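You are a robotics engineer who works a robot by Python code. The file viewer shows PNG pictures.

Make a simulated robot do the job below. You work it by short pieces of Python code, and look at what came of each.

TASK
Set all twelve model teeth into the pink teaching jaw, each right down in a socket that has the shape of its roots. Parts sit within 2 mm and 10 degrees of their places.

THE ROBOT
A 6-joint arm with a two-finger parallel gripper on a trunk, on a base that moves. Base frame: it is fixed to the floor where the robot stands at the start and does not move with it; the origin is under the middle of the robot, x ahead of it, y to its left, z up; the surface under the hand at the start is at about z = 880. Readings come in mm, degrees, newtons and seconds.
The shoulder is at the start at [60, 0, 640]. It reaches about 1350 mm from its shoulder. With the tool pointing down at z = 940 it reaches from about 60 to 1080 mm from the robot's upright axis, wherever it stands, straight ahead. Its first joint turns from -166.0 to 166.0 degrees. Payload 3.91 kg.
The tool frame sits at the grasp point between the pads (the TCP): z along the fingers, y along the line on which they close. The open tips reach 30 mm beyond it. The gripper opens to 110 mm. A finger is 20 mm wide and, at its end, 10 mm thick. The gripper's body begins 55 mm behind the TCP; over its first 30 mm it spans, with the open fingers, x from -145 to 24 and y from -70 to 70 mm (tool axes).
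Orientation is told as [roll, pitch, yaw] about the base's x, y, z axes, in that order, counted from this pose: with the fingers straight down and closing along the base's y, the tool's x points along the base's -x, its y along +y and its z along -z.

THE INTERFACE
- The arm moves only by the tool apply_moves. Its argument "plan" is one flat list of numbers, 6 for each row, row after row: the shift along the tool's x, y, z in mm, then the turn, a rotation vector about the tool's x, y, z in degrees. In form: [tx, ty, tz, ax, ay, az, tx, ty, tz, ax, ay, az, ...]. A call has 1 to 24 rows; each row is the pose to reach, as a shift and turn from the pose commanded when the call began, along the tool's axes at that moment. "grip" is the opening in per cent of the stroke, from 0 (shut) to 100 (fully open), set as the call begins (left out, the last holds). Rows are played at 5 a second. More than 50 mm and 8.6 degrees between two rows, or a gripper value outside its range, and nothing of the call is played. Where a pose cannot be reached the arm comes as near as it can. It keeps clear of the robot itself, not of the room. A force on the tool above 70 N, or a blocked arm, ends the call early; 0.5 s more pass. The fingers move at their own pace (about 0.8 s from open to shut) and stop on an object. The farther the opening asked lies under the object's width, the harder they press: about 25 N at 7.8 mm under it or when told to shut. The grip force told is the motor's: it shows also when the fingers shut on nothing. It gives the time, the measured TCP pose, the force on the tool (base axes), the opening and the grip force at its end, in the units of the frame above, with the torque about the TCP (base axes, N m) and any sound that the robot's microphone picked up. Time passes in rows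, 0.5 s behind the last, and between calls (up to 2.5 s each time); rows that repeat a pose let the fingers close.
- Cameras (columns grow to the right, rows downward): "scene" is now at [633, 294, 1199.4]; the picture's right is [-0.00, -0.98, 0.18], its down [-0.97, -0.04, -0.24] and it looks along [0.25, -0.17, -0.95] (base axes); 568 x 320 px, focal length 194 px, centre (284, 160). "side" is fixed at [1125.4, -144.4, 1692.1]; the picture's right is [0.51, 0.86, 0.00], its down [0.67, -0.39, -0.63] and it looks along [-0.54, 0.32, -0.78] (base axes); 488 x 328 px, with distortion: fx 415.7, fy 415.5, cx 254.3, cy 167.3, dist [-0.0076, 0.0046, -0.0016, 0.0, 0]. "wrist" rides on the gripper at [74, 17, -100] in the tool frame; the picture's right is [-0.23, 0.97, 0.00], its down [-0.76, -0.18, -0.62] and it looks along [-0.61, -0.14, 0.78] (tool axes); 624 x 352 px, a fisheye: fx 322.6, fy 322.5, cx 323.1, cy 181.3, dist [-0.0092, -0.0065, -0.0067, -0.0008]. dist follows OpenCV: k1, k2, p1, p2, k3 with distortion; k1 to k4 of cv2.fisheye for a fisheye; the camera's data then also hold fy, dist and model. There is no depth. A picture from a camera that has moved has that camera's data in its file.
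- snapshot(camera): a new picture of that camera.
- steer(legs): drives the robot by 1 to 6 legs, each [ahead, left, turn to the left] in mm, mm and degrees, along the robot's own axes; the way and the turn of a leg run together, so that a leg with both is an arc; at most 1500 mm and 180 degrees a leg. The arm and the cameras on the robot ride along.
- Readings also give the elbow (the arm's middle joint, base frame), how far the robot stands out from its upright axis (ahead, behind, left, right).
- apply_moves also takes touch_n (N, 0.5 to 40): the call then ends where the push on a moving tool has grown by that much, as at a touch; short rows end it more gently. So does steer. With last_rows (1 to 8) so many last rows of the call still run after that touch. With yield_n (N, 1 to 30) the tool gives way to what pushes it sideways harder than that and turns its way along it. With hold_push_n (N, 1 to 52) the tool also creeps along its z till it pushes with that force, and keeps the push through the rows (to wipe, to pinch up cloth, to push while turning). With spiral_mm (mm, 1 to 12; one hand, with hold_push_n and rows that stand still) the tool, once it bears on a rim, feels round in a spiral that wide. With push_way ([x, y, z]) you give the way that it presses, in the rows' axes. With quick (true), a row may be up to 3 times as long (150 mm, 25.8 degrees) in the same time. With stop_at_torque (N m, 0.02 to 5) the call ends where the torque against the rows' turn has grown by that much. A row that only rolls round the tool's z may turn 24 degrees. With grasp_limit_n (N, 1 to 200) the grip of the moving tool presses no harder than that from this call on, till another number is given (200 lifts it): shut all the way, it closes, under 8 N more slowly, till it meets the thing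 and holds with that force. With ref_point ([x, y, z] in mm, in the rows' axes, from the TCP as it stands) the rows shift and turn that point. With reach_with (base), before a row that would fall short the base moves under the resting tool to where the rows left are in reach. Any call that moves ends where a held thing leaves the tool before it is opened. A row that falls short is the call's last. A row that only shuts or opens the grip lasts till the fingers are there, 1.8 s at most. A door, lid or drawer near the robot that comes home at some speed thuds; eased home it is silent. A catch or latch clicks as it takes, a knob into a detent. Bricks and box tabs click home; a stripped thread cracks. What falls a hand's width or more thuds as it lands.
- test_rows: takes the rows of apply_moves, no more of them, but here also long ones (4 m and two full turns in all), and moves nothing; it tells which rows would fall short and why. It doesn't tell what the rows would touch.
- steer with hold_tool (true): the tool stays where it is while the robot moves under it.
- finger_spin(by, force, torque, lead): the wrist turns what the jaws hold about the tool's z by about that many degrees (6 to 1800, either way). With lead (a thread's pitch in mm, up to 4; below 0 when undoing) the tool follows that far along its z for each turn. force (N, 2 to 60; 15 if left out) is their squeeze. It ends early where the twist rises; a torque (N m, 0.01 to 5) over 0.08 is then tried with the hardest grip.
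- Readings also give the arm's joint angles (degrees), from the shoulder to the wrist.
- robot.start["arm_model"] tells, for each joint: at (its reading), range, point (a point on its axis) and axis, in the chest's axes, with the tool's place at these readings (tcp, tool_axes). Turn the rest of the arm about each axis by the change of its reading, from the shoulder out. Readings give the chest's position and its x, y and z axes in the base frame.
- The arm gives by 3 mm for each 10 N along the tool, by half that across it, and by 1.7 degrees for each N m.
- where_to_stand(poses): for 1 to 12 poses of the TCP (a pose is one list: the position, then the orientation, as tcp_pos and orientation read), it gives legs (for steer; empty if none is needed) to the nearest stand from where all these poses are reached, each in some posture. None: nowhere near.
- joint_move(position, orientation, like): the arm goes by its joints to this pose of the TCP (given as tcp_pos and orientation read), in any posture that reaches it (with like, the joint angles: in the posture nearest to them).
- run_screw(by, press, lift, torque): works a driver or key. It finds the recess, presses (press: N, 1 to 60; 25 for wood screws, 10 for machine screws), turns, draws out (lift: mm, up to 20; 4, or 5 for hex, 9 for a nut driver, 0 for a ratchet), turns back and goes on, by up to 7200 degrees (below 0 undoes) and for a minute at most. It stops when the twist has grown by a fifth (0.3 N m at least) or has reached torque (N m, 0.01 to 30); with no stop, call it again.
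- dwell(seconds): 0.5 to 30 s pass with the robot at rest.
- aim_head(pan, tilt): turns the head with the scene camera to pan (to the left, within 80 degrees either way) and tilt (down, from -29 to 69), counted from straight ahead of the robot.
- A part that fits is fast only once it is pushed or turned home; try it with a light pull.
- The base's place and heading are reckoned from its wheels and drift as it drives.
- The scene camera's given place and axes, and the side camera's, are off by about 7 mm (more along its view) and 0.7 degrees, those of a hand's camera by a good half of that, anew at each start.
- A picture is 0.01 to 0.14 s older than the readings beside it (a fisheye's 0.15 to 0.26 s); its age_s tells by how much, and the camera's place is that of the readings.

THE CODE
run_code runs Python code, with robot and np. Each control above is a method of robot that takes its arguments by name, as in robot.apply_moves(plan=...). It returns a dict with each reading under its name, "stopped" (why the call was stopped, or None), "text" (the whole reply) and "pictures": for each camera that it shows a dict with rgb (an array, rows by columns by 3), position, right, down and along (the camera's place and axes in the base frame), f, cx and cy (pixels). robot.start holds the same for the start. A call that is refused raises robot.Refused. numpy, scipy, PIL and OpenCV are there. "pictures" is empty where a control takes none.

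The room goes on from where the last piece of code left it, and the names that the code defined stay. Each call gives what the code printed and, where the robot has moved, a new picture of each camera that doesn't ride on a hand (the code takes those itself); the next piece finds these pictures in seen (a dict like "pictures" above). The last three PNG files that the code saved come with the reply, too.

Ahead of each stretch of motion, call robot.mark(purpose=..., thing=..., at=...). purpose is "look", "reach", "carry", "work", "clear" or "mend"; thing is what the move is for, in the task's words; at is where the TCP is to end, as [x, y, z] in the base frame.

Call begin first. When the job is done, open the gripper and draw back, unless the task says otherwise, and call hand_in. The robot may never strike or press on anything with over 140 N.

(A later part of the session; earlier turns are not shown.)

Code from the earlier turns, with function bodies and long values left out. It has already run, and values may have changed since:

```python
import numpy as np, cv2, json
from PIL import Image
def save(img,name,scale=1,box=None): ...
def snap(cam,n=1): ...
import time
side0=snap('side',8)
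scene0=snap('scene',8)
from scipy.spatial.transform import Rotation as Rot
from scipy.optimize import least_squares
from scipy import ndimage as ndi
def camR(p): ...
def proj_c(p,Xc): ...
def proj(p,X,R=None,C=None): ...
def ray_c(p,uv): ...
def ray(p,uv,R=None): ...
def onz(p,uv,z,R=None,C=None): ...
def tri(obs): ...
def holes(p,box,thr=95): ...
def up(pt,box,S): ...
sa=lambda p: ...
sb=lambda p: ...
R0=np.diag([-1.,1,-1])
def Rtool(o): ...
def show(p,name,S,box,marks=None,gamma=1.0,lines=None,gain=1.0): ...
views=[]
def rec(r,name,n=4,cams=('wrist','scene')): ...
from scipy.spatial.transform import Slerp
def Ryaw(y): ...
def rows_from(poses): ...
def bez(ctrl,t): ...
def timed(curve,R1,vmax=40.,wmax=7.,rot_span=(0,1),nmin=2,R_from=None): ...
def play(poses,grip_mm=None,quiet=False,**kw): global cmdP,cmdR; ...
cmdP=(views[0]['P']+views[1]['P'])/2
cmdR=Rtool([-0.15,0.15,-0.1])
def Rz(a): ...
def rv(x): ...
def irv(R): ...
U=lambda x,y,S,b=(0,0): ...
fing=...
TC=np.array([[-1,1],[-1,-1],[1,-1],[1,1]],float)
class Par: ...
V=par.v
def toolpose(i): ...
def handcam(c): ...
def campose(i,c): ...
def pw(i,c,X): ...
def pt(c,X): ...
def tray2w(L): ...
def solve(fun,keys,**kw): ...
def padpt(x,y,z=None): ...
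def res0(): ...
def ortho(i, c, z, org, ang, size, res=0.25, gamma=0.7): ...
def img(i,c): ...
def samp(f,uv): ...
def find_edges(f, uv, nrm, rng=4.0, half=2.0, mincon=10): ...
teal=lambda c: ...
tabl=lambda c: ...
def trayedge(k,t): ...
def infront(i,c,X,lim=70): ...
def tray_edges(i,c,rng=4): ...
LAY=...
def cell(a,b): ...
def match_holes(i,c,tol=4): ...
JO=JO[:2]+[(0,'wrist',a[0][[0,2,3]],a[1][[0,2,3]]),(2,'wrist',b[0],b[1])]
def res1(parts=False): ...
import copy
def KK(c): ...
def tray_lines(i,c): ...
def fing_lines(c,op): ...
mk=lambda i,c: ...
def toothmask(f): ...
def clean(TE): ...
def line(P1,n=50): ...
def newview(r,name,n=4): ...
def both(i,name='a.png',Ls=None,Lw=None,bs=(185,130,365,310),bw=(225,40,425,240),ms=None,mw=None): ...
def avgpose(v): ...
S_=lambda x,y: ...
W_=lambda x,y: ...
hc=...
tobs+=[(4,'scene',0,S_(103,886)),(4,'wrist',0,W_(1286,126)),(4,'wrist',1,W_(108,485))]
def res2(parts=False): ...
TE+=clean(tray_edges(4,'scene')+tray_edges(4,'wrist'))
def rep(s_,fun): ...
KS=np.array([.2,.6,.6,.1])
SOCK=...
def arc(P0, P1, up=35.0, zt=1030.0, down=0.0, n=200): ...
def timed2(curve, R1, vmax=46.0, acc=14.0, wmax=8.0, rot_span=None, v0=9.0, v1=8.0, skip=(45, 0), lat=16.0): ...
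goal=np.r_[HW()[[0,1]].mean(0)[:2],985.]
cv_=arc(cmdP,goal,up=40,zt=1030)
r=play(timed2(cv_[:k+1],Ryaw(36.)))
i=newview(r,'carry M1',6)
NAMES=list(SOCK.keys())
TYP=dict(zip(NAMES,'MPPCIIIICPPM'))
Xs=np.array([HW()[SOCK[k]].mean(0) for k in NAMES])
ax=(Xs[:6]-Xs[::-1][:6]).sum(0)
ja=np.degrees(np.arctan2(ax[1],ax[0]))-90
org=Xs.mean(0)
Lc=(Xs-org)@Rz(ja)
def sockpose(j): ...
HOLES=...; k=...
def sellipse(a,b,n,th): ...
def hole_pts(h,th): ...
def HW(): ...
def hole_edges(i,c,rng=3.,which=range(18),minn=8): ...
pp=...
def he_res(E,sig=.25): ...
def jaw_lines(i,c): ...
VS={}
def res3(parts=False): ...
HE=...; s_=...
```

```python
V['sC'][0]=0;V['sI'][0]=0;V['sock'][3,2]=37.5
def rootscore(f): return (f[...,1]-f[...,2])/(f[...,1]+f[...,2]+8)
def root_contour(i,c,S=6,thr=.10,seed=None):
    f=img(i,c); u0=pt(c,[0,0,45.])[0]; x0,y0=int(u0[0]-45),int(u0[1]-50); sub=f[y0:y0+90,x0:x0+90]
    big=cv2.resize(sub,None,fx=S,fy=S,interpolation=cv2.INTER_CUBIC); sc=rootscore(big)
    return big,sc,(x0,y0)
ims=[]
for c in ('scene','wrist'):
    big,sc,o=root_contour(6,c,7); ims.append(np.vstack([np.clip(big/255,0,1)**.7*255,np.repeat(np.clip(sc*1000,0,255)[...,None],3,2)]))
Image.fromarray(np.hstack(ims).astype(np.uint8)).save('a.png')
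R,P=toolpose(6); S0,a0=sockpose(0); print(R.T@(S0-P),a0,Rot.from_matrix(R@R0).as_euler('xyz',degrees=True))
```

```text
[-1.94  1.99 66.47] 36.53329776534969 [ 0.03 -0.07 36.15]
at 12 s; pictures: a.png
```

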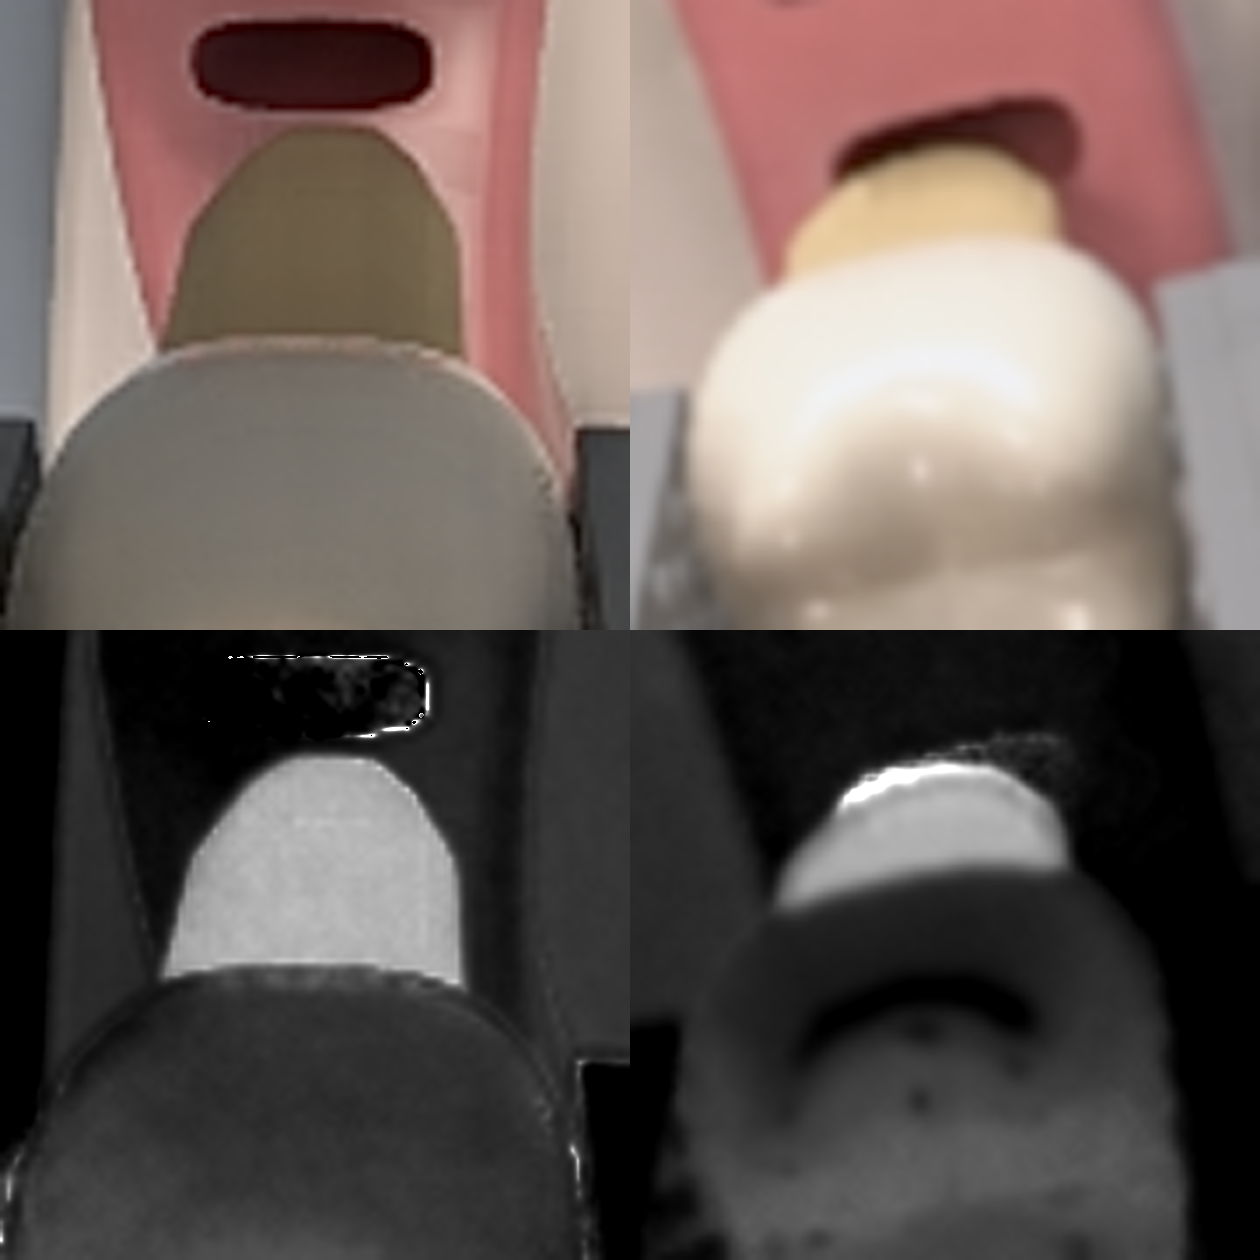

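```python
from scipy.interpolate import CubicSpline, PchipInterpolator
from scipy.spatial import ConvexHull
CF=np.array([0,.15,.3,.45,.6,.75,.88,.96,1.]); CFf=np.unique(np.r_[np.linspace(0,1,21),.88,.98]); CB=CubicSpline(CF,np.eye(len(CF)),bc_type='natural')(CFf)
RF=np.array([0,.06,.18,.36,.6,1.])
TH=np.linspace(0,2*np.pi,48,endpoint=False)
sp=Par(); SV=sp.v
def initshape(ty,L,Hc,a,b,n,ro,ra,rb):
    SV[ty+'d']=np.array([L,Hc,n,ro,ra,rb],float); SV[ty+'a']=np.array(a,float); SV[ty+'b']=np.array(b,float); SV[ty+'r']=np.array([.3,.5,.72,.92,.96,1.])
initshape('M',22,24,[13,15,16,16.3,16,15,13.5,12,11],[10.5,13,14.6,15,14.7,13.6,12,10.5,9.5],2.8,8.24,4.0,9.4)
initshape('P',24,26,[7,8.5,9.5,10,10,9.5,8,6,4],[10.3,11.5,12.5,12.9,12.6,11.8,10.5,9,8],2.6,6.24,4.7,3.4)
initshape('C',27,30,[7.3,8.5,9.4,9.8,9.3,7.7,5,2.8,1],[7.5,9,10.2,10.4,9.5,7.6,4.8,2.6,1],2.,0,7.1,7.1)
initshape('I',24,30,[5,6.5,7.5,8,8.4,8.6,8.5,8,7.3],[7.3,8.7,8.8,8,6.5,4.6,2.9,1.7,.8],2.8,0,4.2,7.1)
SV0=copy.deepcopy(SV)
def pieces(ty):
    L,Hc,n,ro,ra,rb=SV[ty+'d']; e=sellipse(1,1,n,TH)
    a=CB@SV[ty+'a']; b=CB@SV[ty+'b']
    cr=np.stack([a[:,None]*e[None,:,0],b[:,None]*e[None,:,1],(L+Hc*CFf)[:,None]+0*e[None,:,0]],-1).reshape(-1,3)
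    e=sellipse(ra,rb,2. if ty=='C' else 3.,TH); sc=SV[ty+'r']
    rt=np.stack([sc[:,None]*e[None,:,0],sc[:,None]*e[None,:,1],(L*RF)[:,None]+0*e[None,:,0]],-1).reshape(-1,3)
    offs={'M':[(ro,0,0),(-ro,0,0)],'P':[(0,ro,0),(0,-ro,0)]}.get(ty,[(0,0,0)])
    return [cr]+[rt+o for o in offs]
# an instance: (type, frame); its pose SV[name] = x,y,z of the root tip, and turn; frames: tray cell, hand, socket
INST={}
SV['floor']=np.array([-20.])
def inst_T(name):
    ty,fr,arg=INST[name]; p=SV[name]; R=rv(p[3:]); t=p[:3].copy()
    if fr=='tray': t[2]+=SV['floor'][0]; return Rz(V['tray'][3])@R,tray2w(cell(*arg)+t)[0]
    if fr=='sock': P,a=sockpose(arg); return Rz(a)@R,P+Rz(a)@t
    return R0@R,R0@t
def inst_proj(name,i,c,X):
    R,t=inst_T(name); Y=X@R.T+t
    return pt(c,Y) if INST[name][1]=='hand' else pw(i,c,Y)
def occ_mask(i,c,grow=2):
    f=img(i,c); m=np.zeros(f.shape[:2],np.uint8)
    if c in ('scene','wrist'):
        op=views[i]['opening']/2
        for sg in (-1,1):
            for z0,z1,th in ((30.3,8,10.5),(10,-60,17)):
                if c=='scene': z1=max(z1,-5)
                X=np.array([[x,sg*(op+y),z] for x in (-10.2,10.2) for y in (0,th) for z in np.linspace(z0,z1,4)])
                cv2.fillConvexPoly(m,cv2.convexHull(np.round(pt(c,X)).astype(np.int32)),1)
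        if c=='wrist': cv2.fillPoly(m,[np.array([[80,351],[108,260],[260,243],[420,214],[548,193],[590,260],[623,351]])],1)
    return cv2.dilate(m,np.ones((2*grow+1,2*grow+1),np.uint8))>0
def hull2(uv): return uv[ConvexHull(uv).vertices]
def inside(poly,q,margin=0):
    return np.array([cv2.pointPolygonTest(poly.astype(np.float32),(float(x),float(y)),True)>-margin for x,y in q],bool)
def sil_edges(name,i,c,rng=3.,others=(),roots=True,step=3.):
    ty=INST[name][0]; ps=pieces(ty); f=img(i,c); om=occ_mask(i,c); out=[]
    if INST[name][1]!='hand':
        R,t=inst_T(name)
        if not infront(i,c,ps[0]@R.T+t,72).all(): return []
    polys=[hull2(inst_proj(name,i,c,X)) for X in ps]
    opolys=[hull2(inst_proj(o,i,c,pieces(INST[o][0])[0])) for o in others]
    for k,poly in enumerate(polys):
        if k>0 and not roots: break
        pl=np.vstack([poly,poly[:1]]); d=np.r_[0,np.cumsum(np.linalg.norm(np.diff(pl,axis=0),axis=1))]
        ss=np.arange(0,d[-1],max(step if k==0 else 2.,d[-1]/70)); F=lambda x:np.c_[np.interp(x%d[-1],d,pl[:,0]),np.interp(x%d[-1],d,pl[:,1])]
        uv=F(ss); tg=F(ss+.7)-F(ss-.7); n=np.c_[tg[:,1],-tg[:,0]]; n/=np.linalg.norm(n,axis=1)[:,None]; n*=np.sign(((uv-uv.mean(0))*n).sum(1))[:,None]
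        q,ok,ci,co=find_edges(f,uv,n,rng,half=2. if c!='wrist' else 2.5,mincon=12)
        ok&=~om[np.clip(np.round(q[:,1]).astype(int),0,f.shape[0]-1),np.clip(np.round(q[:,0]).astype(int),0,f.shape[1]-1)]
        for k2,p2 in enumerate(polys):
            if k2!=k and k>0: ok&=~inside(p2,uv,2.5)
        for p2 in opolys: ok&=~inside(p2,uv,2.5)
        if k==0: ok&=(ci[:,0]>ci[:,2]*.97)&(ci[:,0]<ci[:,1]*1.4)
        else: ok&=(rootscore(ci)>.11)&(rootscore(co)<.11)
        if ok.sum()>3: out.append((name,i,c,k,q[ok],n[ok]))
    return out
def sil_res(E,sig=.5):
    cache={}; r=[]
    for name,i,c,k,q,n in E:
        ty=INST[name][0]
        if ty not in cache: cache[ty]=pieces(ty)
        uv=inst_proj(name,i,c,cache[ty][k]); r.append(((uv@n.T).max(0)-(q*n).sum(1)+(0.3 if c=='wrist' else 0.05))/sig)
    return np.concatenate(r)
def ssolve(fun,keys,**kw):
    def f(x): sp.unpack(keys,x); return fun()
    s_=least_squares(f,sp.pack(keys),**kw); sp.unpack(keys,s_.x); return s_
def shape_prior(ty):
    return np.concatenate([(SV[ty+'d']-SV0[ty+'d'])/[2,2,.3,.15,.25,.3],(SV[ty+'a']-SV0[ty+'a'])/1.5,(SV[ty+'b']-SV0[ty+'b'])/1.5,np.diff(SV[ty+'a']-SV0[ty+'a'],2)/.25,np.diff(SV[ty+'b']-SV0[ty+'b'],2)/.25,(SV[ty+'r']-SV0[ty+'r'])/[.1,.1,.1,.05,.03,.005]])
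def sil_lines(name,i,c): return [hull2(inst_proj(name,i,c,X)) for X in pieces(INST[name][0])]
for ab,ty in LAY.items():
    nm='t%d%+d'%ab; INST[nm]=(ty,'tray',ab); SV[nm]=np.zeros(6)
INST['hM1']=('M','hand',None); SV['hM1']=np.array([-.3,0,-58.5,0,0,0.])
tv=[(2,'scene'),(3,'scene'),(4,'scene'),(2,'wrist'),(3,'wrist'),(4,'wrist'),(0,'scene0'),(0,'side')]
SE={}
def fit_type(ty,names,extra=(),its=(5,3,2),link=None):
    for rng in its:
        E=[e for nm in names for i,c in tv for e in sil_edges(nm,i,c,rng if c in('scene','wrist') else 1.5,roots=False)]
        E+=[e for nm,i in extra for c in ('scene','wrist') for e in sil_edges(nm,i,c,rng)]
        hn=sorted(set(nm for nm,i in extra))
        fun=lambda:np.concatenate([sil_res(E,.8),shape_prior(ty)]+[SV[nm]/[.7,.7,.1,2,2,2] for nm in names]+[SV[nm][3:]/3 for nm in hn]+([link()] if link else []))
        s_=ssolve(fun,[ty+x for x in 'dabr']+names+hn,loss='soft_l1',f_scale=.7,max_nfev=12)
    SE[ty]=E; rr=sil_res(E,1); print(ty,len(rr),np.median(np.abs(rr)).round(2),{k:SV[k].round(2).tolist() for k in [ty+x for x in 'dabr']+names+hn})
t=time.time()
fit_type('M',['t0+1','t1-1'],[('hM1',6)],link=lambda:np.array([(SV['hM1'][2]-SV['floor'][0]+38.7)/5]))
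print(time.time()-t)
both(6,'a.png',sil_lines('hM1',6,'scene'),sil_lines('hM1',6,'wrist'),bs=(185,140,365,320))
```

```text
M 652 0.28 {'Md': [24.95, 22.83, 2.88, 8.31, 4.1, 9.55], 'Ma': [12.95, 15.08, 16.18, 16.52, 16.35, 15.24, 13.63, 11.96, 10.8], 'Mb': [12.5, 14.34, 15.2, 15.35, 15.19, 14.14, 12.52, 10.87, 9.73], 'Mr': [0.41, 0.54, 0.71, 0.9, 0.99, 1.0], 't0+1': [-0.48, -0.09, -0.06, -0.15, 0.71, -0.25], 't1-1': [-0.22, 0.34, 0.05, 0.01, 0.08, -1.8], 'hM1': [-0.14, 0.13, -58.86, 0.21, -0.1, -0.4]}
4.884717702865601
at 12 s; pictures: a.png
```

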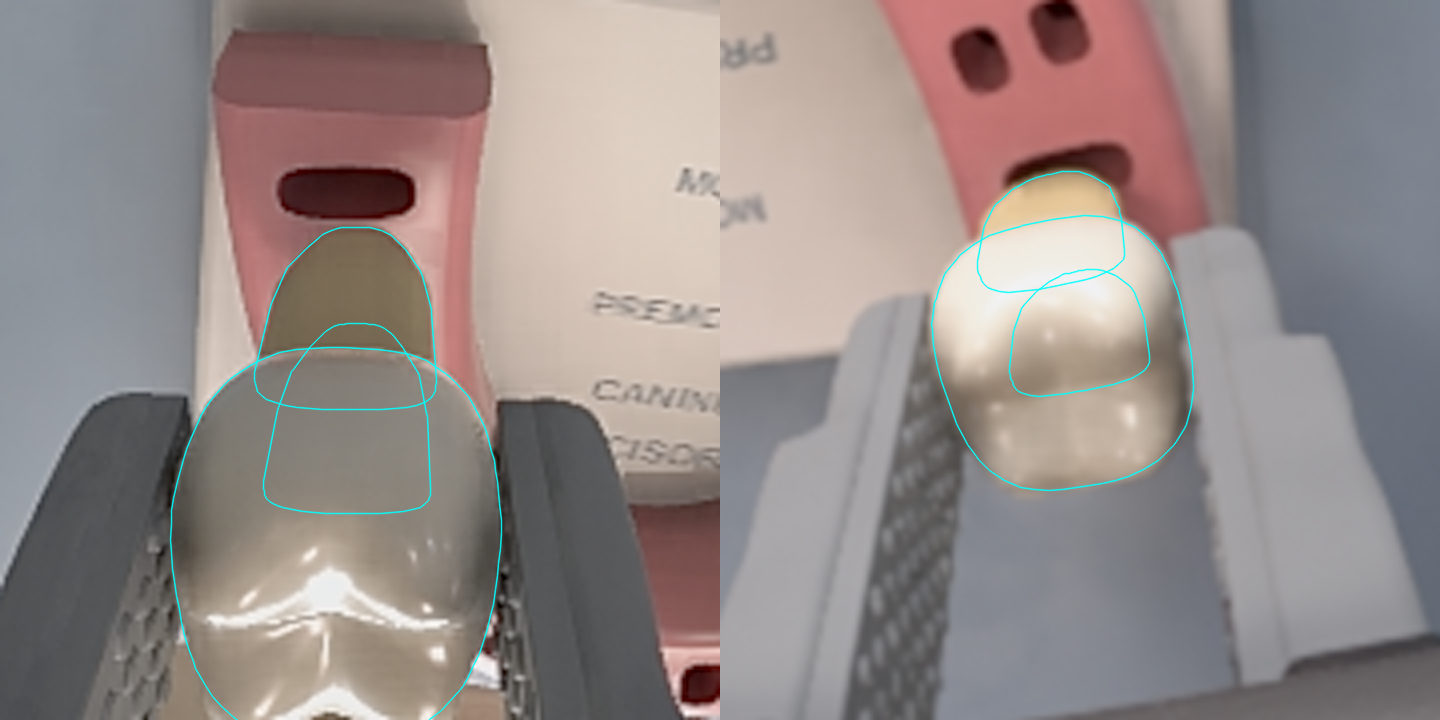

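```python
filled={}
def free_holes(): return [h for h in range(18) if HOLES[h][0] not in filled]
def loc_jaw(i,init=None,rngs=(4,2.5,2),verbose=True):
    k='v%d'%i
    if init is not None: V[k]=np.array(init,float)
    for rng in rngs:
        E=hole_edges(i,'scene',rng,free_holes())+hole_edges(i,'wrist',rng,free_holes())
        solve(lambda:np.concatenate([he_res(E),V[k]/[4,4,3,.15,.15,.4]]),[k],loss='soft_l1',f_scale=.7)
    rr=he_res(E,.5)
    if verbose: print('loc',i,len(E),len(rr),'rms',rr.std().round(2),'dev',V[k],'true-cmd',toolpose(i)[1]-views[i]['cmdP'])
    return E
def rel(i,hn,j):
    # held tooth in the socket's frame: root tip, neck, turn
    Rw,Pw=toolpose(i); R,t=inst_T(hn); S0,a=sockpose(j); L=SV[INST[hn][0]+'d'][0]
    Rr=Rz(a).T@Rw@R
    if Rr[0,0]<0: a+=180; Rr=Rz(a).T@Rw@R
    tip=Rz(a).T@(Pw+Rw@t-S0); return tip,tip+Rr@[0,0,L],irv(Rr),a
tip,neck,rot,a=rel(6,'hM1',0); print(tip,neck,rot,a)
d=Rz(a)@np.r_[-tip[:2],-tip[2]-1.5]; R1=Rz(-rot[2])@cmdR
r=play([(cmdP+d*[.8,.8,.4],R1),(cmdP+d,R1)])
i=newview(r,'mouth M1',4); avgpose(views[i]); E=loc_jaw(i,V['v6']); print(rel(i,'hM1',0))
both(i,'a.png',sil_lines('hM1',i,'scene')+jaw_lines(i,'scene'),sil_lines('hM1',i,'wrist')+jaw_lines(i,'wrist'),bs=(185,140,365,320))
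```

```text
[-2.11 -1.85  7.6 ] [-2.18 -1.95 32.55] [ 0.23 -0.16 -0.78] 36.53329776534969
t 12.4 rows 2 stop None cmd [706.5  87.6 975.9] tcp [708.5, 86.9, 977.8] [0.1, -0.2, 36.7] F [0.3, -0.2, -0.4] T [0.0, 0.02, 0.01] open 29.3 25.0 {"joints allow a turn about the tool's z of": [200.0, -140.0]}
loc 7 20 511 rms 0.35 dev [-0.14 -1.9   0.98  0.01  0.04 -0.02] true-cmd [ 1.44 -1.83  3.37]
(array([ 1.66, -0.11, -0.74]), array([ 1.6 , -0.24, 24.21]), array([ 0.31, -0.15, -0.25]), np.float64(36.53329776534969))
at 12 s; pictures: scene, side, a.png
```

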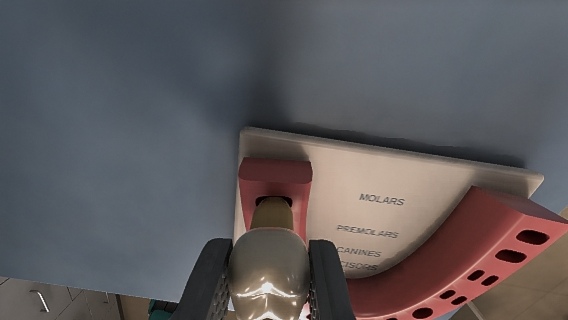

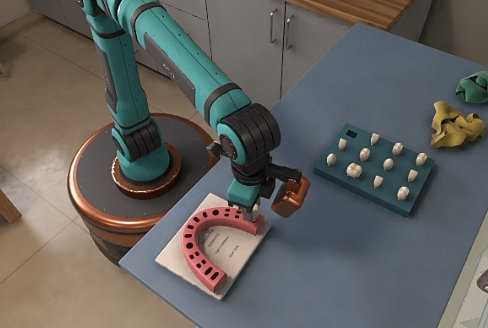

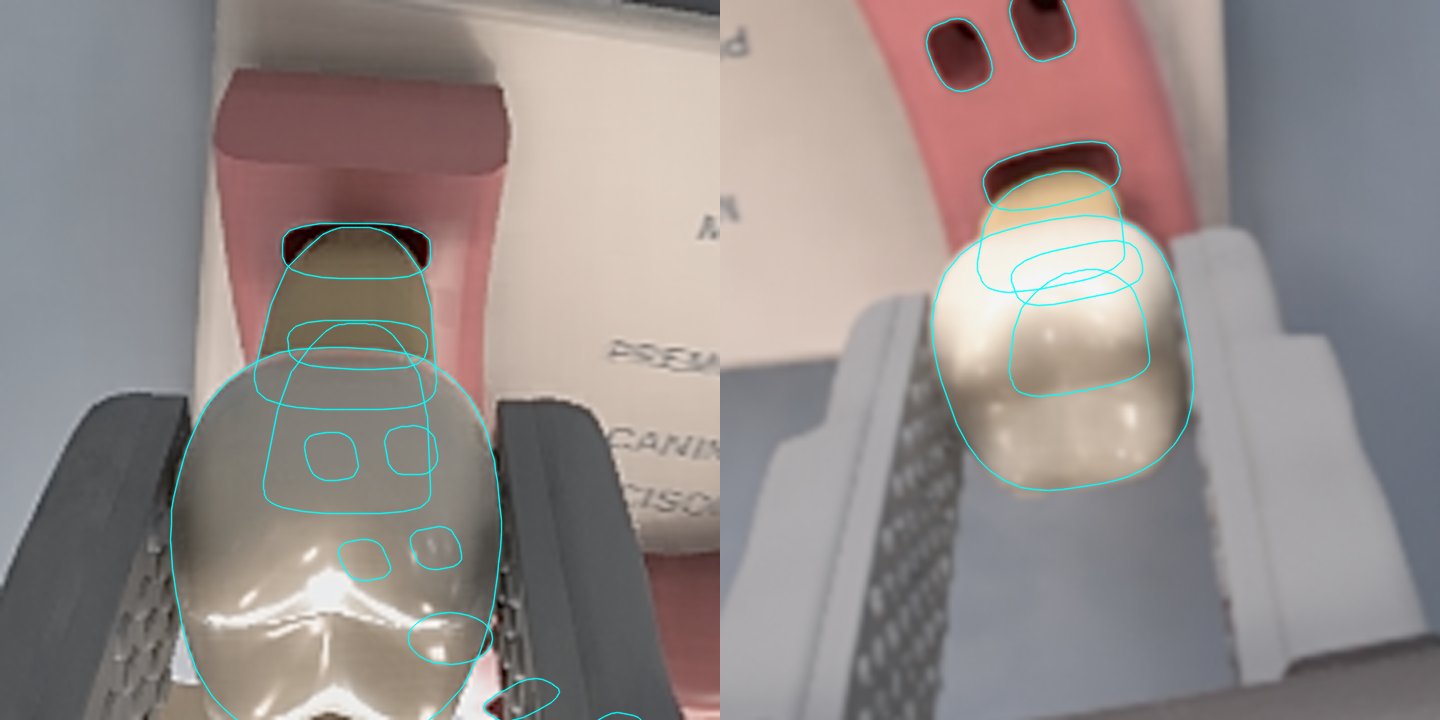

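```python
for c in ('scene','wrist'):
    p=snap(c,4); print(c,p['age_s'],views[7][c]['age_s'],p['position']-views[7][c]['position'],np.abs(p['f32']-views[7][c]['f32']).mean())
    g=lambda f:np.ascontiguousarray(f[20:170,80:280,1] if c=='wrist' else f[120:280,340:560,1])
    print(cv2.phaseCorrelate(g(p['f32']),g(views[7][c]['f32'])))
def percam(i,E):
    k='v%d'%i; keep=V[k].copy()
    for c in ('scene','wrist'):
        Ec=[e for e in E if e[1]==c]
        if not Ec: continue
        solve(lambda:np.concatenate([he_res(Ec),(V[k]-keep)/[4,4,3,.01,.01,.01]]),[k],loss='soft_l1',f_scale=.7)
        print(c,V[k]-keep,he_res(Ec,.5).std().round(2)); V[k]=keep.copy()
percam(7,E); percam(6,HE)
for e in E: x=he_res([e],.5); print(e[1],e[2],len(x),x.std().round(2),end=' | ')
```

```text
scene 0.037 0.037 [0. 0. 0.] 0.42287585
((0.4925134753310374, 0.00415968082440088), 0.9978760058350034)
wrist 0.193 0.193 [0. 0. 0.] 0.45077047
((0.004028455219085458, 0.005037889409990726), 0.9946154281616211)
scene [-0.18 -0.16 -0.21 -0.   -0.   -0.  ] 0.13
wrist [-0.19  0.04  0.71 -0.    0.    0.  ] 0.16
scene [ 0.03  0.05  0.05  0.   -0.   -0.  ] 0.12
wrist [ 0.02 -0.01 -0.08 -0.    0.    0.  ] 0.13
scene 0 15 0.19 | scene 11 17 0.29 | scene 12 28 0.27 | scene 13 28 0.28 | scene 14 28 0.27 | scene 15 28 0.27 | scene 16 28 0.25 | scene 17 28 0.3 | wrist 1 18 0.17 | wrist 2 28 0.13 | wrist 3 28 0.19 | wrist 4 28 0.1 | wrist 5 13 0.1 | wrist 11 28 0.51 | wrist 12 28 0.52 | wrist 13 28 0.58 | wrist 14 28 0.43 | wrist 15 28 0.48 | wrist 16 28 0.37 | wrist 17 28 0.33 |
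at 12 s; pictures: none, as the robot has not moved
```

```python
LAGD={2:np.array([-.42,-.56,.72])*16,3:np.array([-.08,-.1,1])*15.5,4:np.array([0,0,9.3]),6:np.array([0,.15,1])*11,7:np.array([-.1,-.5,5.5])}
for i in LAGD: V['l%d'%i]=np.zeros(4); print(i,views[i]['wrist']['age_s'],views[i]['scene']['age_s'])
def campose(i,c):
    if c in ('side','scene0'):
        p=side0 if c=='side' else scene0; R=camR(p); d=V[c]; return R@rv(d[3:]),p['position']+R@d[:3]
    Rt_,Pt_=toolpose(i); R,t=handcam(c)
    if c=='wrist' and 'l%d'%i in V:
        l=V['l%d'%i]; Pt_=Pt_+l[:3]; Rt_=Rz(l[3])@Rt_
    return Rt_@R,Pt_+Rt_@t
def lagprior(i):
    l=V['l%d'%i]; d=LAGD[i]; n=np.linalg.norm(d); e=d/n; a=l[:3]@e
    return np.r_[(a-.17*n)/(.06*n+.1),(l[:3]-a*e)/(.1+.015*n),l[3]/(.3 if i in(2,3) else .05)]
def res4(parts=False):
    r=res3(True); r['lag']=np.concatenate([lagprior(i) for i in LAGD]); r['fix']=np.array([V['sC'][0],V['sI'][0],V['sock'][3,2]-37.5])
    return r if parts else np.concatenate(list(r.values()))
HE=HE+E; VS[7]=VS[6]
s_=solve(res4,list(V.keys()),loss='soft_l1',f_scale=1.5,max_nfev=15); rep(s_,res4); print(res4(True)['fing'])
fit_type('M',['t0+1','t1-1'],[('hM1',6)],its=(3,2))
print(rel(6,'hM1',0)); print(rel(7,'hM1',0))
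for i in range(len(views)): print(i,toolpose(i)[1]-views[i]['cmdP'],views[i]['P']-views[i]['cmdP'],views[i]['q'])
```

```text
2 0.199 0.044
3 0.193 0.037
4 0.204 0.048
6 0.197 0.041
7 0.193 0.037
86.2977254994588 {'fing': (30, 0.5), 'tc': (40, 0.67), 'hc': (76, 0.5), 'te': (413, 0.31), 'jo': (90, 0.28), 'he': (1086, 0.24), 'prior': (122, 0.35), 'k': (12, 0.37), 'lag': (25, 0.8), 'fix': (3, 1.2)}
{'wrist': [0.52, 1.78, 2.99, 0.14, 0.1, 0.19], 'scene': [5.84, -6.6, 1.65, 0.32, -0.38, -0.55], 'scene0': [5.66, -5.86, 1.5, 0.29, -0.36, -0.54], 'side': [-0.89, 2.52, 3.31, 0.03, -0.28, 0.3], 'v0': [0.49, 0.37, 0.14, 0.05, -0.05, 0.04], 'v1': [0.13, 0.25, 0.16, 0.04, -0.03, 0.0], 'v2': [0.07, -0.15, 0.25, -0.01, -0.02, 0.01], 'v3': [-0.3, -0.21, -0.23, -0.05, 0.09, -0.02], 'tray': [715.74, 430.13, 902.99, 26.05, 120.14, 90.16], 'pad': [9.47, 0.9, 29.91], 'hM': [12.94, 10.28], 'hI': [4.86, 8.05], 'hC': [7.69, 7.77], 'hP': [5.53, 10.41], 'pitch': [60.11], 'k_wrist': [-0.06, -0.28, -0.21, -0.08], 'k_scene': [-0.05, -0.42, -0.75, 0.02], 'k_side': [0.02, -0.3, -0.23, 0.0], 'v4': [0.07, -0.01, -0.31, -0.0, -0.0, 0.03], 'v5': [0.0, -0.0, 0.0, 0.0, -0.0, -0.0], 'v6': [-0.49, -1.46, -0.26, 0.03, -0.01, -0.02], 'jaw': [690.51, -6.37, 921.07, 28.26], 'sock': [[57.55, 74.2, 8.47], [27.96, 67.94, 15.76], [5.15, 59.77, 24.07], [-16.41, 47.26, 35.41], [-32.85, 30.43, 55.4], [-41.4, 10.8, 77.41]], 'sM': [8.21, 4.59, 10.04, 3.19], 'sP': [6.2, 5.35, 3.99, 3.04], 'sC': [-0.0, 7.63, 7.67, 1.99], 'sI': [0.0, 4.73, 7.71, 3.13], 'eb': [-0.27, -0.45], 'dsock': [[0.0, 0.01, 0.03], [-0.0, -0.01, -0.02], [0.01, 0.0, -0.04], [0.0, -0.0, 0.0], [-0.0, -0.0, 0.0], [0.0, -0.0, 0.0], [-0.0, -0.0, 0.0], [0.0, -0.0, -0.0], [-0.0, -0.0, 0.05], [-0.01, 0.0, -0.04], [0.0, -0.01, -0.02], [-0.0, 0.01, 0.03]], 'v7': [-0.73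, -0.8, 0.42, -0.01, 0.05, -0.04], 'l2': [-0.17, -0.06, -0.01, 0.04], 'l3': [-0.04, -0.12, 3.01, -0.32], 'l4': [-0.26, 0.07, 1.59, 0.0], 'l6': [0.02, -0.12, 0.51, -0.0], 'l7': [0.01, 0.04, 1.48, -0.0]}
[ 0.25 -0.36 -0.31 -0.02 -0.44 -0.09 -0.63  0.36 -0.29 -0.36 -0.41 -1.58 -0.25 -0.23  0.5  -0.57  0.03 -0.14 -0.49  0.23 -0.93 -0.15 -0.04  0.28 -0.85  0.23 -0.07  0.4
 -0.39  0.81]
M 641 0.22 {'Md': [25.36, 23.11, 2.92, 8.27, 4.01, 9.53], 'Ma': [13.09, 15.15, 16.21, 16.49, 16.21, 14.96, 13.18, 11.45, 10.26], 'Mb': [12.75, 14.41, 15.12, 15.33, 15.08, 13.87, 12.25, 10.69, 9.67], 'Mr': [0.39, 0.53, 0.7, 0.9, 0.98, 1.0], 't0+1': [-0.13, -0.2, -0.11, -0.36, 0.23, -0.44], 't1-1': [-0.12, 0.07, 0.09, -0.08, 0.17, -0.63], 'hM1': [-0.1, 0.03, -59.11, 0.05, -0.19, -0.22]}
(array([-2.21, -1.86,  7.22]), array([-2.33, -1.92, 32.58]), array([ 0.14, -0.26, -0.83]), np.float64(36.76002757284192))
(array([ 1.34, -0.13, -1.47]), array([ 1.24, -0.2 , 23.89]), array([ 0.15, -0.22, -0.3 ]), np.float64(36.76002757284192))
0 [0.15 0.49 0.75] [-0.34  0.12  0.61] [-35.3, -4.4, 0.0, 85.6, 0.0, 98.7, 35.3]
1 [0.24 0.66 0.3 ] [0.11 0.41 0.14] [-35.3, -4.4, 0.0, 85.6, -0.1, 98.7, 35.3]
2 [0.06 0.04 1.69] [-0.02  0.19  1.44] [-39.0, 7.6, 0.0, 81.2, 0.1, 90.7, 19.1]
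3 [-0.02 -0.28  2.78] [ 0.28 -0.07  3.01] [-39.6, 10.4, 0.0, 85.9, -0.1, 83.4, 13.8]
4 [ 0.41 -0.34  2.44] [ 0.34 -0.34  2.75] [-39.1, 10.7, 0.0, 90.8, -0.1, 78.2, 12.9]
5 [-0.33  0.47  3.88] [-0.33  0.47  3.88] [-39.2, 10.7, 0.0, 90.7, -0.2, 78.2, 13.1]
6 [-0.41 -1.52  2.41] [ 0.08 -0.07  2.66] [-7.4, 5.1, 0.0, 92.9, 0.2, 81.8, -28.8]
7 [ 0.84 -0.73  2.81] [1.57 0.06 2.4 ] [-7.7, 5.4, 0.0, 93.5, 0.1, 80.9, -29.0]
at 12 s; pictures: none, as the robot has not moved
```

```python
tip,neck,rot,a=rel(7,'hM1',0)
dxy=Rz(a)@np.r_[-0.9,-tip[1],0]; R1=Rz(.3)@cmdR
zs=[3,7.5,12,16,19,21.5,23.3,24.6,25.4,25.6]
r=play([(cmdP+dxy*min(1,z/4)-[0,0,z],R1) for z in zs],touch_n=10)
print(r['text'])
i=newview(r,'down M1',4); avgpose(views[i]); E=loc_jaw(i,V['v7']); percam(i,E)
def fit_hand(hn,i,ty,init=None,rngs=(4,2.5,2),roots=True):
    INST[hn]=(ty,'hand',None)
    if init is not None: SV[hn]=np.array(init,float)
    p0=SV[hn].copy()
    for rng in rngs:
        E=[e for c in ('scene','wrist') for e in sil_edges(hn,i,c,rng,roots=roots)]
        ssolve(lambda:np.concatenate([sil_res(E,.6),(SV[hn]-p0)/[3,.5,3,5,8,3]]),[hn],loss='soft_l1',f_scale=.7)
    rr=sil_res(E,1); print('hand',hn,SV[hn],len(rr),np.median(np.abs(rr)).round(2)); return E
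fit_hand('hM1b',i,'M',SV['hM1'],roots=False); print(rel(i,'hM1',0)); print(rel(i,'hM1b',0))
both(i,'a.png',bs=(185,140,365,320))
```

```text
t 14.6 rows 10 stop None cmd [705.71  87.17 950.3 ] tcp [705.9, 87.5, 954.5] [0.0, 0.1, 37.2] F [0.0, -0.1, 2.0] T [-0.04, -0.05, -0.01] open 29.3 24.9 {"joints allow a turn about the tool's z of": [200.0, -140.0]}
clock: 14.6
tcp_pos: [705.9, 87.5, 954.5]
orientation: [0.0, 0.1, 37.2]
contact_force: [0.0, -0.1, 2.0]
torque: [-0.04, -0.05, -0.01]
opening: 29.3
grip_force: 24.9
joint angles: [-7.8, 5.5, 0.0, 96.0, 0.0, 78.3, -29.5]
elbow: [161.7, 14.7, 1223.8]
joints allow a turn about the tool's z of: [200.0, -140.0]
robot x, y, heading: [0.6, 2.1, -0.3]
stands out: [816.0, 305.0, 305.0, 305.0]
chest position: [62.4, 0.7, 639.2]
chest axes: [[1.0, 0.0, -0.0034], [0.0, 1.0, -0.0003], [0.0034, 0.0003, 1.0]]
head pan, tilt: [0.0, 25.1]
loc 8 12 314 rms 0.2 dev [-0.28 -1.44 -0.48 -0.04  0.07 -0.02] true-cmd [ 0.24 -0.54  3.39]
scene [-0.21 -0.16 -0.28  0.   -0.    0.  ] 0.14
wrist [-0.03  0.01  0.07  0.   -0.   -0.  ] 0.16
hand hM1b [ -5.96   0.19 -58.71   0.15   9.36  -0.28] 48 0.2
(array([ -0.12,   0.41, -26.5 ]), array([-0.14,  0.39, -1.14]), array([ 0.05, -0.05,  0.16]), np.float64(36.76002757284192))
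(array([ -5.98,   0.53, -26.08]), array([-1.79,  0.48, -1.07]), array([0.12, 9.5 , 0.1 ]), np.float64(36.76002757284192))
at 15 s; pictures: scene, side, a.png
```

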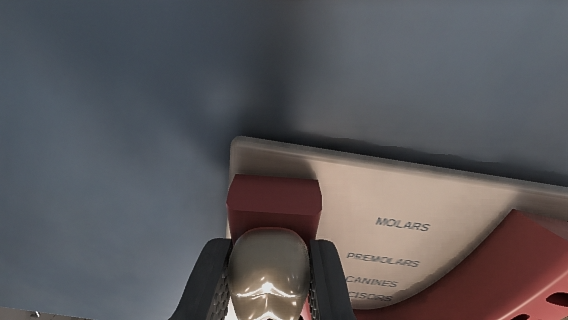

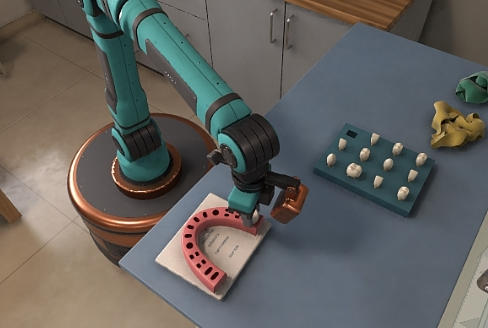

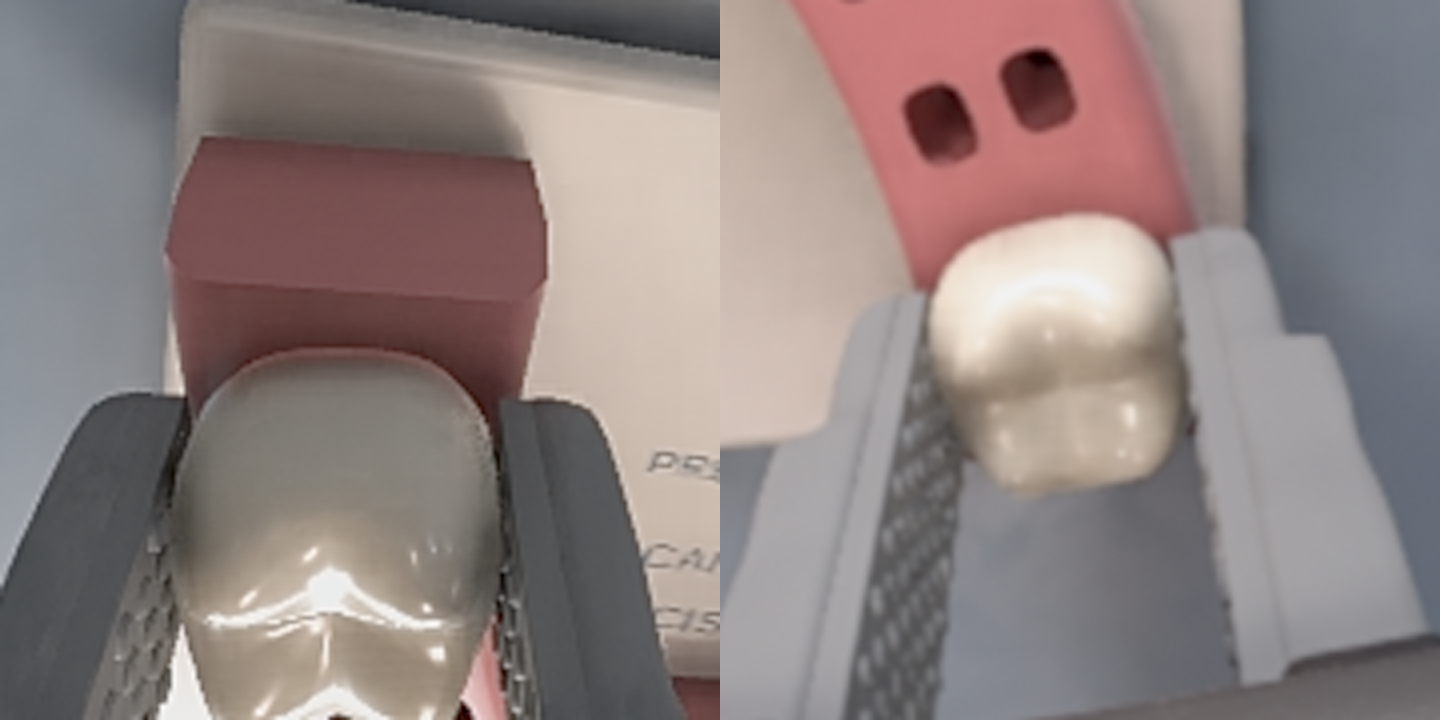

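```python
robot.mark(purpose='work',thing='molar model tooth',at=(cmdP+[0,0,2]).tolist())
r=play([(cmdP-[0,0,1.8],cmdR),(cmdP-[0,0,2.0],cmdR)])
i=newview(r,'press M1',4); avgpose(views[i]); E=loc_jaw(i,V['v8']); percam(i,E); print(rel(i,'hM1',0))
def slip(i,j):
    out=[]
    for c,b in (('scene',(238,235,300,318)),('wrist',(295,105,345,165))):
        g=lambda k:np.ascontiguousarray(img(k,c)[b[1]:b[3],b[0]:b[2],1])
        W=np.eye(2,3,dtype=np.float32)
        try: cc,W=cv2.findTransformECC(g(i),g(j),W,cv2.MOTION_TRANSLATION); out.append((c,round(cc,3),W[:,2].round(2).tolist()))
        except Exception as e: out.append((c,None))
    return out
print(slip(8,9),slip(7,9))
both(i,'a.png',bs=(185,140,365,320))
```

```text
t 15.1 rows 2 stop None cmd [705.71  87.17 948.3 ] tcp [705.8, 87.4, 954.5] [0.0, 0.0, 37.2] F [0.6, 1.2, 7.3] T [-0.04, -0.01, 0.0] open 29.3 24.8 {"joints allow a turn about the tool's z of": [200.0, -140.0]}
loc 9 12 314 rms 0.21 dev [-0.27 -1.42 -0.5  -0.08  0.08 -0.02] true-cmd [ 0.22 -0.56  5.34]
scene [-0.21 -0.47 -0.41  0.   -0.    0.  ] 0.16
wrist [-0.03  0.01  0.08  0.   -0.   -0.  ] 0.16
(array([ -0.11,   0.38, -26.55]), array([-0.14,  0.37, -1.19]), array([ 0.02, -0.08,  0.18]), np.float64(36.76002757284192))
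[('scene', 1.0, [-0.029999999329447746, 0.0]), ('wrist', 1.0, [0.05999999865889549, -0.019999999552965164])] [('scene', 0.984, [0.05000000074505806, 0.009999999776482582]), ('wrist', 0.99, [0.10000000149011612, 0.6299999952316284])]
at 15 s; pictures: scene, side, a.png
```

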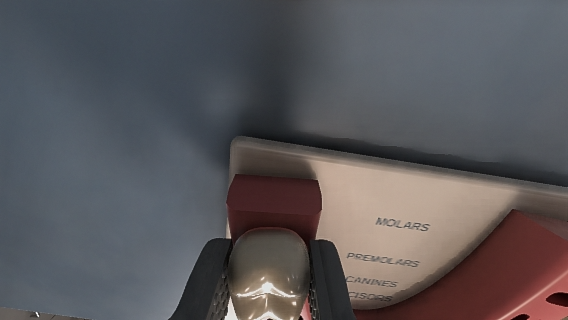

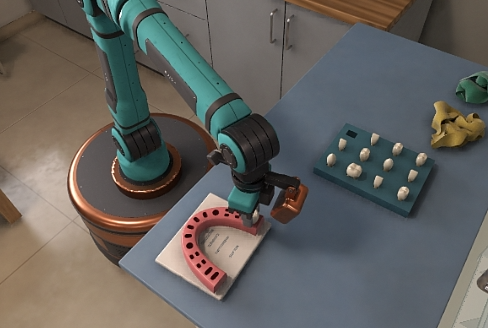

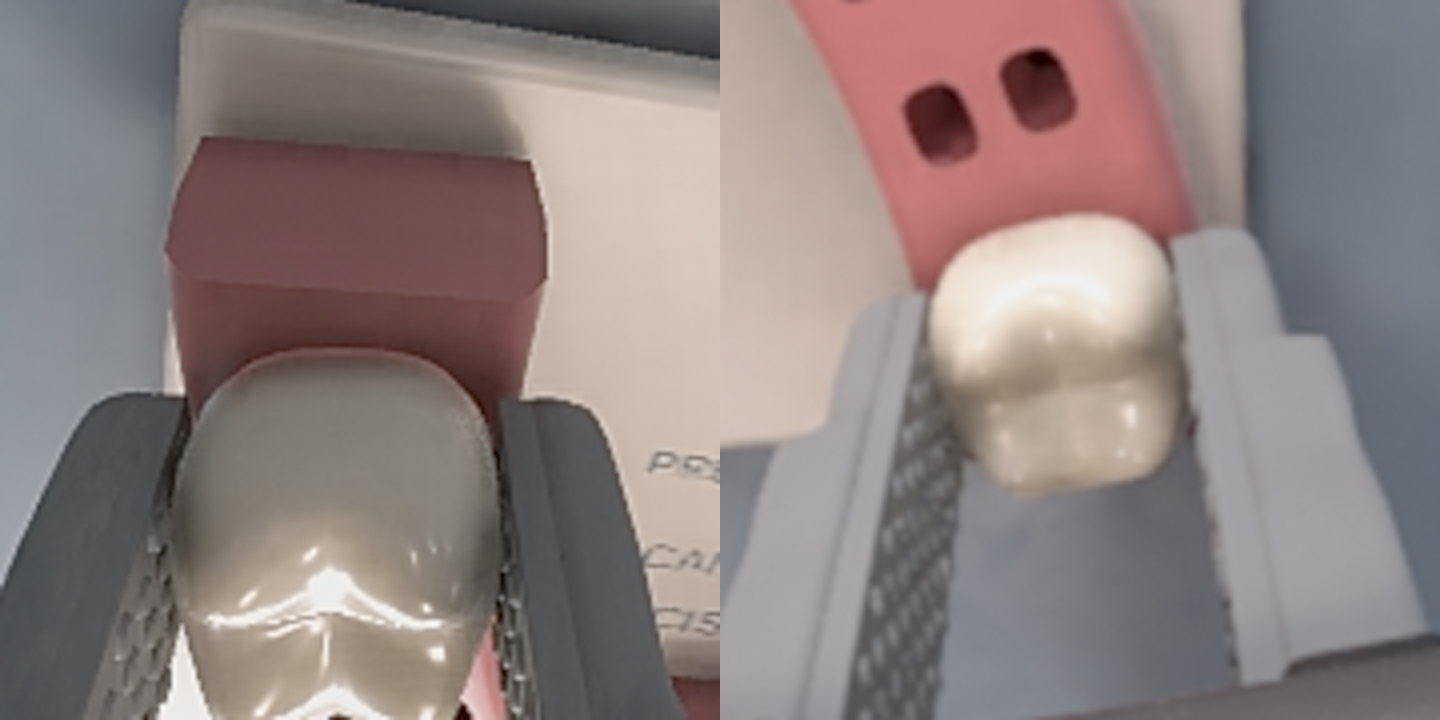

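```python
filled[0]='M'
for ty in 'PCI':
    fit_type(ty,['t%d%+d'%ab for ab,t_ in LAY.items() if t_==ty])
def neckline(nm,i,c):
    X=pieces(INST[nm][0])[0][:len(TH)]; return inst_proj(nm,i,c,X)
nms=['t0+0','t0-1','t1+0','t1+1']
show(views[3]['scene'],'a.png',5,(250,50,530,235),None,.6,[sil_lines(n,3,'scene')[0] for n in nms]+[neckline(n,3,'scene') for n in nms]);
nms=['t0+0','t0-1','t1+0','t1+1','t2+0','t2+1','t2-1']
show(views[2]['wrist'],'b.png',7,(195,85,400,240),None,.7,[sil_lines(n,2,'wrist')[0] for n in nms]+[neckline(n,2,'wrist') for n in nms]);
```

```text
P 358 0.18 {'Pd': [25.85, 23.26, 2.84, 6.24, 4.7, 3.4], 'Pa': [8.55, 9.76, 10.33, 10.49, 10.4, 9.93, 8.51, 6.32, 4.24], 'Pb': [10.85, 11.84, 12.56, 12.72, 12.37, 11.64, 10.47, 9.37, 9.03], 'Pr': [0.3, 0.5, 0.72, 0.92, 0.96, 1.0], 't3-1': [-0.09, -0.1, 0.0, 0.41, -0.03, -0.23], 't1+0': [0.18, 1.12, -0.03, 1.61, -0.29, -0.2], 't2+1': [0.07, -0.12, 0.0, 0.07, 0.5, -0.16], 't3+1': [0.19, -0.13, 0.02, 0.25, 0.52, 0.09]}
C 299 0.21 {'Cd': [25.73, 31.23, 1.9, -0.0, 7.1, 7.1], 'Ca': [8.48, 9.73, 10.39, 10.44, 9.51, 7.52, 4.73, 2.59, 0.88], 'Cb': [7.98, 9.37, 10.39, 10.44, 9.49, 7.66, 4.97, 2.84, 1.31], 'Cr': [0.3, 0.5, 0.72, 0.92, 0.96, 1.0], 't0-1': [0.16, 0.3, -0.02, 0.26, -0.32, 0.42], 't2+0': [0.24, -0.37, 0.02, -0.08, -0.27, 0.11]}
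I 547 0.22 {'Id': [25.83, 27.6, 2.72, -0.0, 4.2, 7.1], 'Ia': [6.21, 7.34, 8.05, 8.33, 8.46, 8.61, 8.5, 8.06, 7.47], 'Ib': [7.98, 9.23, 9.35, 8.67, 6.61, 4.69, 2.99, 1.81, 0.93], 'Ir': [0.3, 0.5, 0.72, 0.92, 0.96, 1.0], 't2-1': [-0.09, -0.09, 0.01, 0.36, -0.04, -0.15], 't0+0': [-0.09, 0.32, -0.19, 0.42, -0.05, 0.43], 't3+0': [-0.19, -0.23, 0.0, 0.65, -0.31, 0.04], 't1+1': [0.43, 0.12, 0.1, 0.14, -0.48, -0.39]}
at 15 s; pictures: a.png, b.png
```

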